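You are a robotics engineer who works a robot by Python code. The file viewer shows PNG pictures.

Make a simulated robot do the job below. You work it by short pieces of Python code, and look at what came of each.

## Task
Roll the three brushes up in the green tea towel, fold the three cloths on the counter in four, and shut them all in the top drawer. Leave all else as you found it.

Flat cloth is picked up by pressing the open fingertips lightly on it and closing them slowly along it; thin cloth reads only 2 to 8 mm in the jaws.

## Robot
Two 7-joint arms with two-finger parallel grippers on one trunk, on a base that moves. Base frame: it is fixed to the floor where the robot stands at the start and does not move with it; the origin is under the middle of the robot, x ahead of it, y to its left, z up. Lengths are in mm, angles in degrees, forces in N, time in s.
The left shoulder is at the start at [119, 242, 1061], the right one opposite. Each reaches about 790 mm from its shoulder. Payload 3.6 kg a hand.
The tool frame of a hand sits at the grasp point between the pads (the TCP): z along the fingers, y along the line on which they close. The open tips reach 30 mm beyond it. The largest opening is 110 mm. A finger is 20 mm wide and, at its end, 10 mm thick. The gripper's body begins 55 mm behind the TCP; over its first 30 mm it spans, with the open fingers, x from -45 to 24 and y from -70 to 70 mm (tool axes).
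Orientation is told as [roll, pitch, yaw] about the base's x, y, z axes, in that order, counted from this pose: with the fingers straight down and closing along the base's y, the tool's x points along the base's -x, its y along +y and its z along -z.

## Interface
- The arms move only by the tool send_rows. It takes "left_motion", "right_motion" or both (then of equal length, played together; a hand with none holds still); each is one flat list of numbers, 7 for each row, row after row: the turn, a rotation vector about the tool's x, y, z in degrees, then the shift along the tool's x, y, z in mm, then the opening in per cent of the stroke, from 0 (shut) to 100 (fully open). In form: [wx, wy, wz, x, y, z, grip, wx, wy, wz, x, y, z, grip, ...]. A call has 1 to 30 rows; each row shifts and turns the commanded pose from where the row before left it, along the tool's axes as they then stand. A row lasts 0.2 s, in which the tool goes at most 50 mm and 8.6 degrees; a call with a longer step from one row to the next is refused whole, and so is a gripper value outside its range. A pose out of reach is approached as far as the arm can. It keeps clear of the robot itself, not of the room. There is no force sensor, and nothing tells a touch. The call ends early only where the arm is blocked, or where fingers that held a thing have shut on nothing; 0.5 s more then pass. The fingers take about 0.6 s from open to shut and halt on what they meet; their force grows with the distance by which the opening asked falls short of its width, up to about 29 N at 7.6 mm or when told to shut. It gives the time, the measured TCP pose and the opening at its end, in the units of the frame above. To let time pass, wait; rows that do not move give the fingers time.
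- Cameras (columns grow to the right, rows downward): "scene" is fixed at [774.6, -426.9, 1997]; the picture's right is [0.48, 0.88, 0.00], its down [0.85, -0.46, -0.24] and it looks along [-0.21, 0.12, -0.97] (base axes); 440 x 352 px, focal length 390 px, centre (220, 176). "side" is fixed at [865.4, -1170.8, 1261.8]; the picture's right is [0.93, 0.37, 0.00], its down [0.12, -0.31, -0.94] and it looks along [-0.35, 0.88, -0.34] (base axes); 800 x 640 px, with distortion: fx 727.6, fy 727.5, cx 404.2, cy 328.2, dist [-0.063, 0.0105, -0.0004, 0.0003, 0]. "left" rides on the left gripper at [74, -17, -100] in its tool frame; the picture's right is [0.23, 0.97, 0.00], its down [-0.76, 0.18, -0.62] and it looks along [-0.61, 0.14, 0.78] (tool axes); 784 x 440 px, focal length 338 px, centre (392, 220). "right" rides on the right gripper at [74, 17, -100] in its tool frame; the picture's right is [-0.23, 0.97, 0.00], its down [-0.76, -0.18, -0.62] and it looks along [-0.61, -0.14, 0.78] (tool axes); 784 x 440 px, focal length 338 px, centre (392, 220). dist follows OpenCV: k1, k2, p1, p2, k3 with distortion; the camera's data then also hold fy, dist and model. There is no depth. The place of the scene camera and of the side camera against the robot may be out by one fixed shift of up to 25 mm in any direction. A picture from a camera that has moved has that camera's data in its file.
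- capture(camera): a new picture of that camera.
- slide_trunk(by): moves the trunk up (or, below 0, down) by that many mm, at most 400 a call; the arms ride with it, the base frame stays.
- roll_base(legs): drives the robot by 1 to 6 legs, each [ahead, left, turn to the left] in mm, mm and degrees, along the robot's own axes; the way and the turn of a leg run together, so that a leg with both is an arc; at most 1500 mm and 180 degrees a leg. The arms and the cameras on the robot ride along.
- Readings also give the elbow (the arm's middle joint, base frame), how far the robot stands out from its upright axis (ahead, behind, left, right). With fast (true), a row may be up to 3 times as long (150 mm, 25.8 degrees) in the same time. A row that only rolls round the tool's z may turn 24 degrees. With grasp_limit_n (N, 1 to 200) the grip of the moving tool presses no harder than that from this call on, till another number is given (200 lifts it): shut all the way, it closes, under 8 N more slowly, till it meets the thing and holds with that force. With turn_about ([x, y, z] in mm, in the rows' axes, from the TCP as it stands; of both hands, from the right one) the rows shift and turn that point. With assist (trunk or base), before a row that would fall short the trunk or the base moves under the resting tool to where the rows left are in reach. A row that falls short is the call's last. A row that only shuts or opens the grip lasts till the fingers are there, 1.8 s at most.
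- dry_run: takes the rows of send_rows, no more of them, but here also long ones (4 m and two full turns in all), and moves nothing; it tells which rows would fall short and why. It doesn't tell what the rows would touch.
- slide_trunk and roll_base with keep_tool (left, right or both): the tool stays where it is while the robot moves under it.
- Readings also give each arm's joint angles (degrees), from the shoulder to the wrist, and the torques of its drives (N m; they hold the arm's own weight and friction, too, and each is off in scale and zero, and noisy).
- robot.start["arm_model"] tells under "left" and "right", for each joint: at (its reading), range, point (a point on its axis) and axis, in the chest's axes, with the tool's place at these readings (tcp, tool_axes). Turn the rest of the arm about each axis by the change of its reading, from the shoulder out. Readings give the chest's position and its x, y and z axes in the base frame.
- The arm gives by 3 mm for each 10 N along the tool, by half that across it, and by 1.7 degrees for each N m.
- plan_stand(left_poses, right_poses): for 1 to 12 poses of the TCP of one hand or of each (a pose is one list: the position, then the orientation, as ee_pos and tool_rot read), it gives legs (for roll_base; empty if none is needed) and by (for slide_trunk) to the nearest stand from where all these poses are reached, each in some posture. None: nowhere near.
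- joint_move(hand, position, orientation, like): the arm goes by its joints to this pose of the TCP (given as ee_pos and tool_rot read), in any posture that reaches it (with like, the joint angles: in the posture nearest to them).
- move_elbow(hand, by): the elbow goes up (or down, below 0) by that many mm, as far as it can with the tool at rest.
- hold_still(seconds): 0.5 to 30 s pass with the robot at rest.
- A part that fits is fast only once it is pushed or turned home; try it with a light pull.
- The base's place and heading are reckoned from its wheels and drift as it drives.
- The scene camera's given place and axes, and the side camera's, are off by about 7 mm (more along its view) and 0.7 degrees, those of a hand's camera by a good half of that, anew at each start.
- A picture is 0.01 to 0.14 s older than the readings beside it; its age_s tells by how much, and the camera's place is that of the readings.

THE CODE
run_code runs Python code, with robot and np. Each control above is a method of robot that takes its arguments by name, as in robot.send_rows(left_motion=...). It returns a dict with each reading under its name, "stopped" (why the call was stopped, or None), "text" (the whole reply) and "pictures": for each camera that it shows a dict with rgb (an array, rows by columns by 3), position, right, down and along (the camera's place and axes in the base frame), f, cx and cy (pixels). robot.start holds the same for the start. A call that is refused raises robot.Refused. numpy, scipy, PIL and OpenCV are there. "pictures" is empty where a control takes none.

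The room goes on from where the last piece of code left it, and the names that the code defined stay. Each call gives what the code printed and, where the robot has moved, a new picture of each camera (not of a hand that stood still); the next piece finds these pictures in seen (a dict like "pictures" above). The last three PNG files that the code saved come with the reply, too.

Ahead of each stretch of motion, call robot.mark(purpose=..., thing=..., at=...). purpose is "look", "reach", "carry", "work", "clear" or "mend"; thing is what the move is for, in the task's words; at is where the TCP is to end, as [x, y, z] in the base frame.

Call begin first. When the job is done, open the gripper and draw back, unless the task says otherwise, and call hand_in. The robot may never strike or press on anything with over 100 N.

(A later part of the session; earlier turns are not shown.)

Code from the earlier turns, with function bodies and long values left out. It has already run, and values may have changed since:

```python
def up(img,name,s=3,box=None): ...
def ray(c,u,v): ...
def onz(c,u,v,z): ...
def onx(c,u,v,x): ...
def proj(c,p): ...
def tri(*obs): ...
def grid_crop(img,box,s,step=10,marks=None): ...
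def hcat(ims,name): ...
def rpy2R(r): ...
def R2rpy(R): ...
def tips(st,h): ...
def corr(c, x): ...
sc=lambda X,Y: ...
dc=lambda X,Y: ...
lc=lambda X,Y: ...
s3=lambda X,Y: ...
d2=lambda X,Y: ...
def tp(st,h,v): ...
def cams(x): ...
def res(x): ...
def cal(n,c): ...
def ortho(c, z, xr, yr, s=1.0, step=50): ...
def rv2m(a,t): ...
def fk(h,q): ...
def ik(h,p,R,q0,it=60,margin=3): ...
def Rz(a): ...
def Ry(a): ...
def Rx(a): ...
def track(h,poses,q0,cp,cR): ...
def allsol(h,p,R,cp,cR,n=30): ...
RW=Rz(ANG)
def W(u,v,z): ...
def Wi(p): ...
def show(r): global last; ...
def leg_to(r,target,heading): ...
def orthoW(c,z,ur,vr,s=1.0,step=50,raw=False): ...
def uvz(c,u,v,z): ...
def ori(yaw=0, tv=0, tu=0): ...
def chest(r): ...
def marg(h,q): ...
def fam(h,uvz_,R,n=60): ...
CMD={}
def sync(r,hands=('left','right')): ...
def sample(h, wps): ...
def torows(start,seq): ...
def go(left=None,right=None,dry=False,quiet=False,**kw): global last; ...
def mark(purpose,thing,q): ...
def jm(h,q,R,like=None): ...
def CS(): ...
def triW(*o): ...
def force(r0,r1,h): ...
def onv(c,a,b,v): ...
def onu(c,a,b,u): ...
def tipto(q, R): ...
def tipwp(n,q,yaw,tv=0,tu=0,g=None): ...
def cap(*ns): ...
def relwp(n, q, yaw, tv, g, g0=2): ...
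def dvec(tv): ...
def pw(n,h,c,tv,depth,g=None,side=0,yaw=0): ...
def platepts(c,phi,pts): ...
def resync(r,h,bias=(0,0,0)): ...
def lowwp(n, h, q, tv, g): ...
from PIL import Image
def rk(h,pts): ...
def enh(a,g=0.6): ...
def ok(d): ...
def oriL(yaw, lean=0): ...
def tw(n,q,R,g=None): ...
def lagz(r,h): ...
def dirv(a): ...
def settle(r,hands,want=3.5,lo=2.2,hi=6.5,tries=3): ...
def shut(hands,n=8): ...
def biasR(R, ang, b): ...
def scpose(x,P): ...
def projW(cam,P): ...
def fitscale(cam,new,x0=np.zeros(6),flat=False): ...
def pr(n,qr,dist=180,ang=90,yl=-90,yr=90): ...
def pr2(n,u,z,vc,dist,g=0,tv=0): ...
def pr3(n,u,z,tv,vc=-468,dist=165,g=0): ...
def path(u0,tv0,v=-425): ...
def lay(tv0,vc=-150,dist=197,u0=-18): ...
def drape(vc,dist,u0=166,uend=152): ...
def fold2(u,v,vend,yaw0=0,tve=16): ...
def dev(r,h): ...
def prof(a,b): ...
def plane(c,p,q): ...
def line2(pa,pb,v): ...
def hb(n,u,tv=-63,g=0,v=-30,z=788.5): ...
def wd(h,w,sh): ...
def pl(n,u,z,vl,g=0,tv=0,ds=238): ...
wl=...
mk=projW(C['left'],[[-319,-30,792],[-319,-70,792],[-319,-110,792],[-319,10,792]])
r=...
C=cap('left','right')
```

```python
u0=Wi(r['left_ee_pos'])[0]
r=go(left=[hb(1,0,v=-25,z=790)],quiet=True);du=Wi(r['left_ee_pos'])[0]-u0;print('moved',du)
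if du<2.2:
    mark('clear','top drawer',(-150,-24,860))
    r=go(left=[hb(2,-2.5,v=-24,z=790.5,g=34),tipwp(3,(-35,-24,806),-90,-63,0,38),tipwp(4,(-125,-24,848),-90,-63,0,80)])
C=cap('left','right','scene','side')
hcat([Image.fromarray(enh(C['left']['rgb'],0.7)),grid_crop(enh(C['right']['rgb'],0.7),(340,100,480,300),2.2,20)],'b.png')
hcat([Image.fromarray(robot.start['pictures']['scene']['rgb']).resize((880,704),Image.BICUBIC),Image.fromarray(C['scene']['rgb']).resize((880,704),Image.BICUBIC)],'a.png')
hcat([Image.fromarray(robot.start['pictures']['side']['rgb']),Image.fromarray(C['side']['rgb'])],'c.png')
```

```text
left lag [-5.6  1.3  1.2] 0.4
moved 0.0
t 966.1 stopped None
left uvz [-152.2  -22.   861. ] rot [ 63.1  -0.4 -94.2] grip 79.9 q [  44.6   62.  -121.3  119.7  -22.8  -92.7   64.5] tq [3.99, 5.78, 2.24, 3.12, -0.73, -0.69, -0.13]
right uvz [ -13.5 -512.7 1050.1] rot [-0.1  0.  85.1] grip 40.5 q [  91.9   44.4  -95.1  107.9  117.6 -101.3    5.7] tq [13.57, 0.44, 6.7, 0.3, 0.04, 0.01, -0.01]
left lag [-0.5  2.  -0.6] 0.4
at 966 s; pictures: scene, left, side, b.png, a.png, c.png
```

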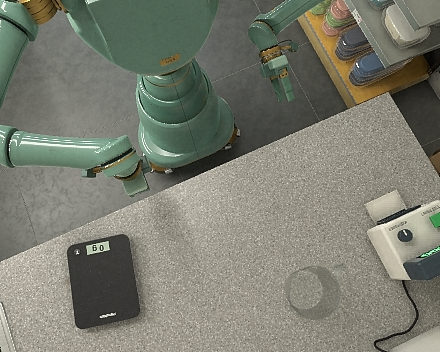

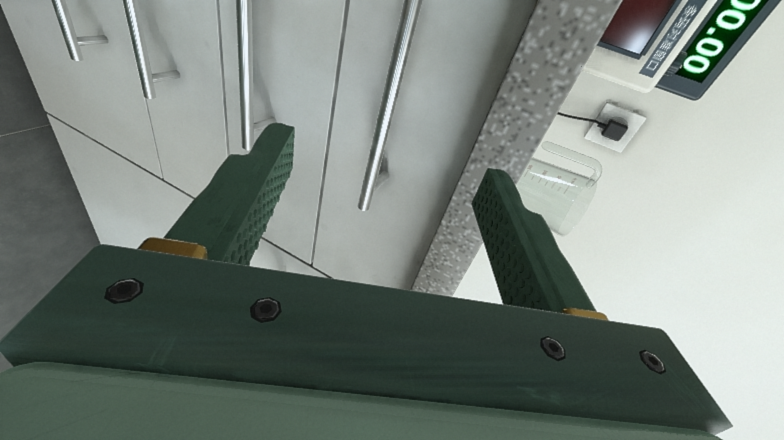

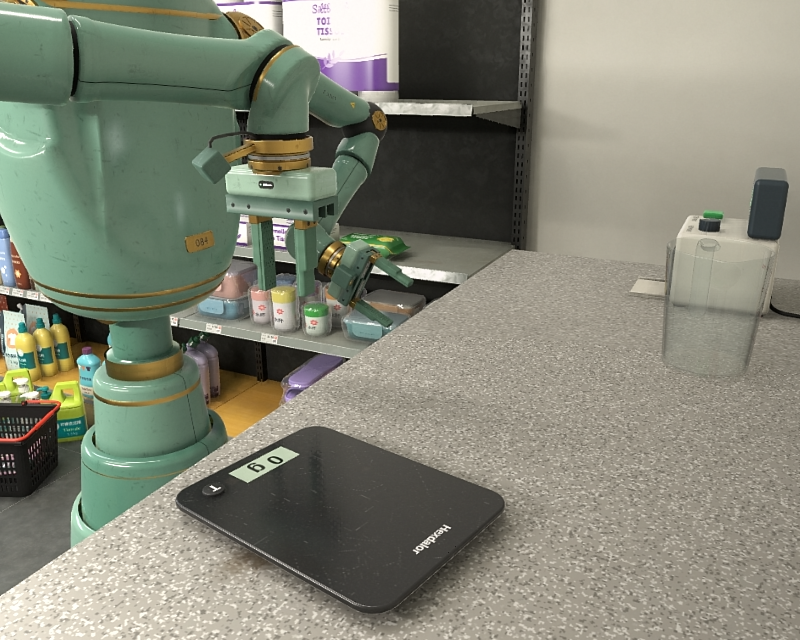

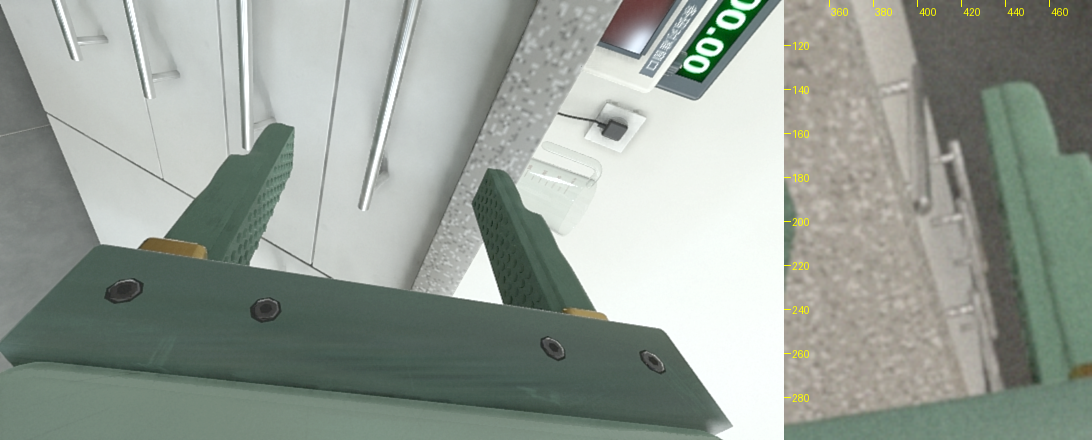

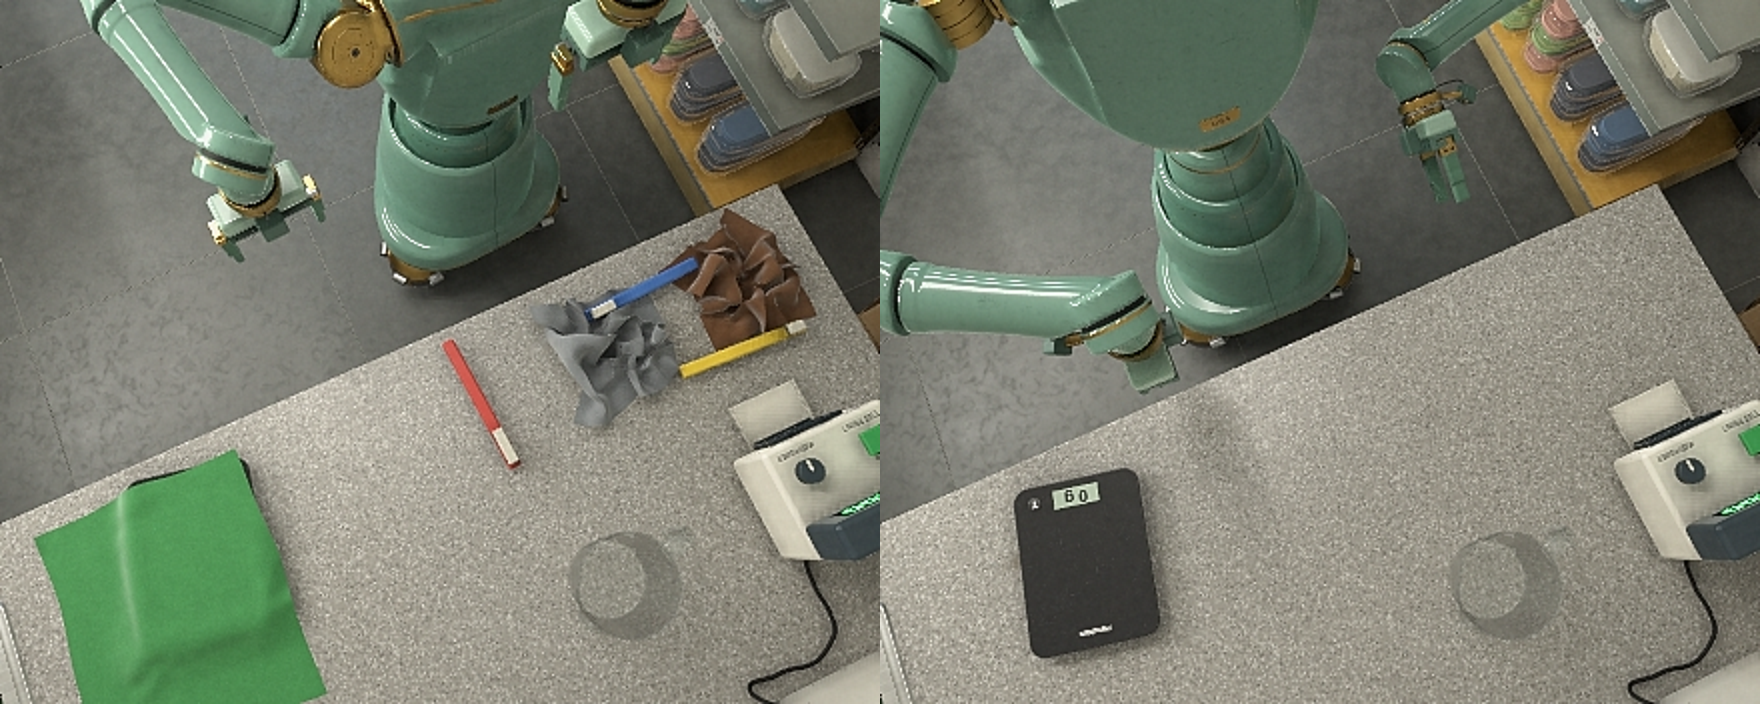

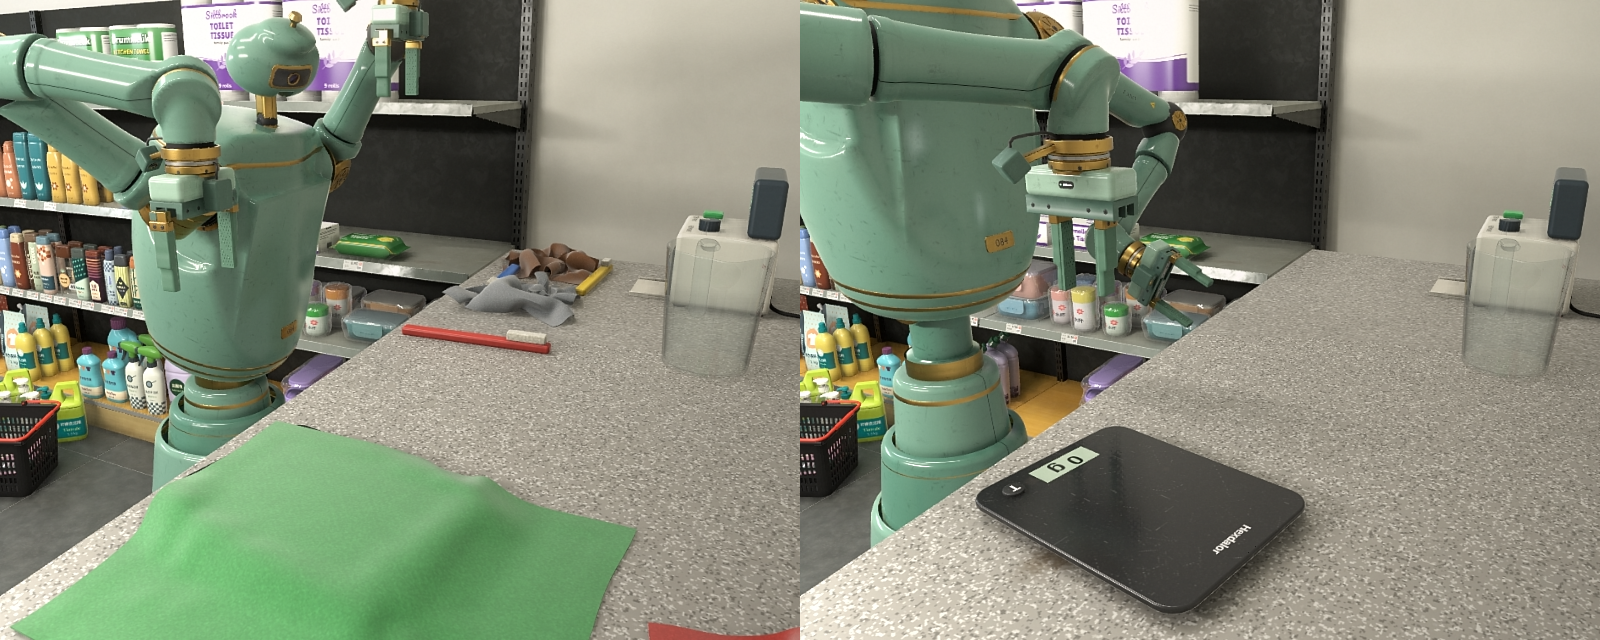

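Request:
hand_in()

```text
Handed in.
```

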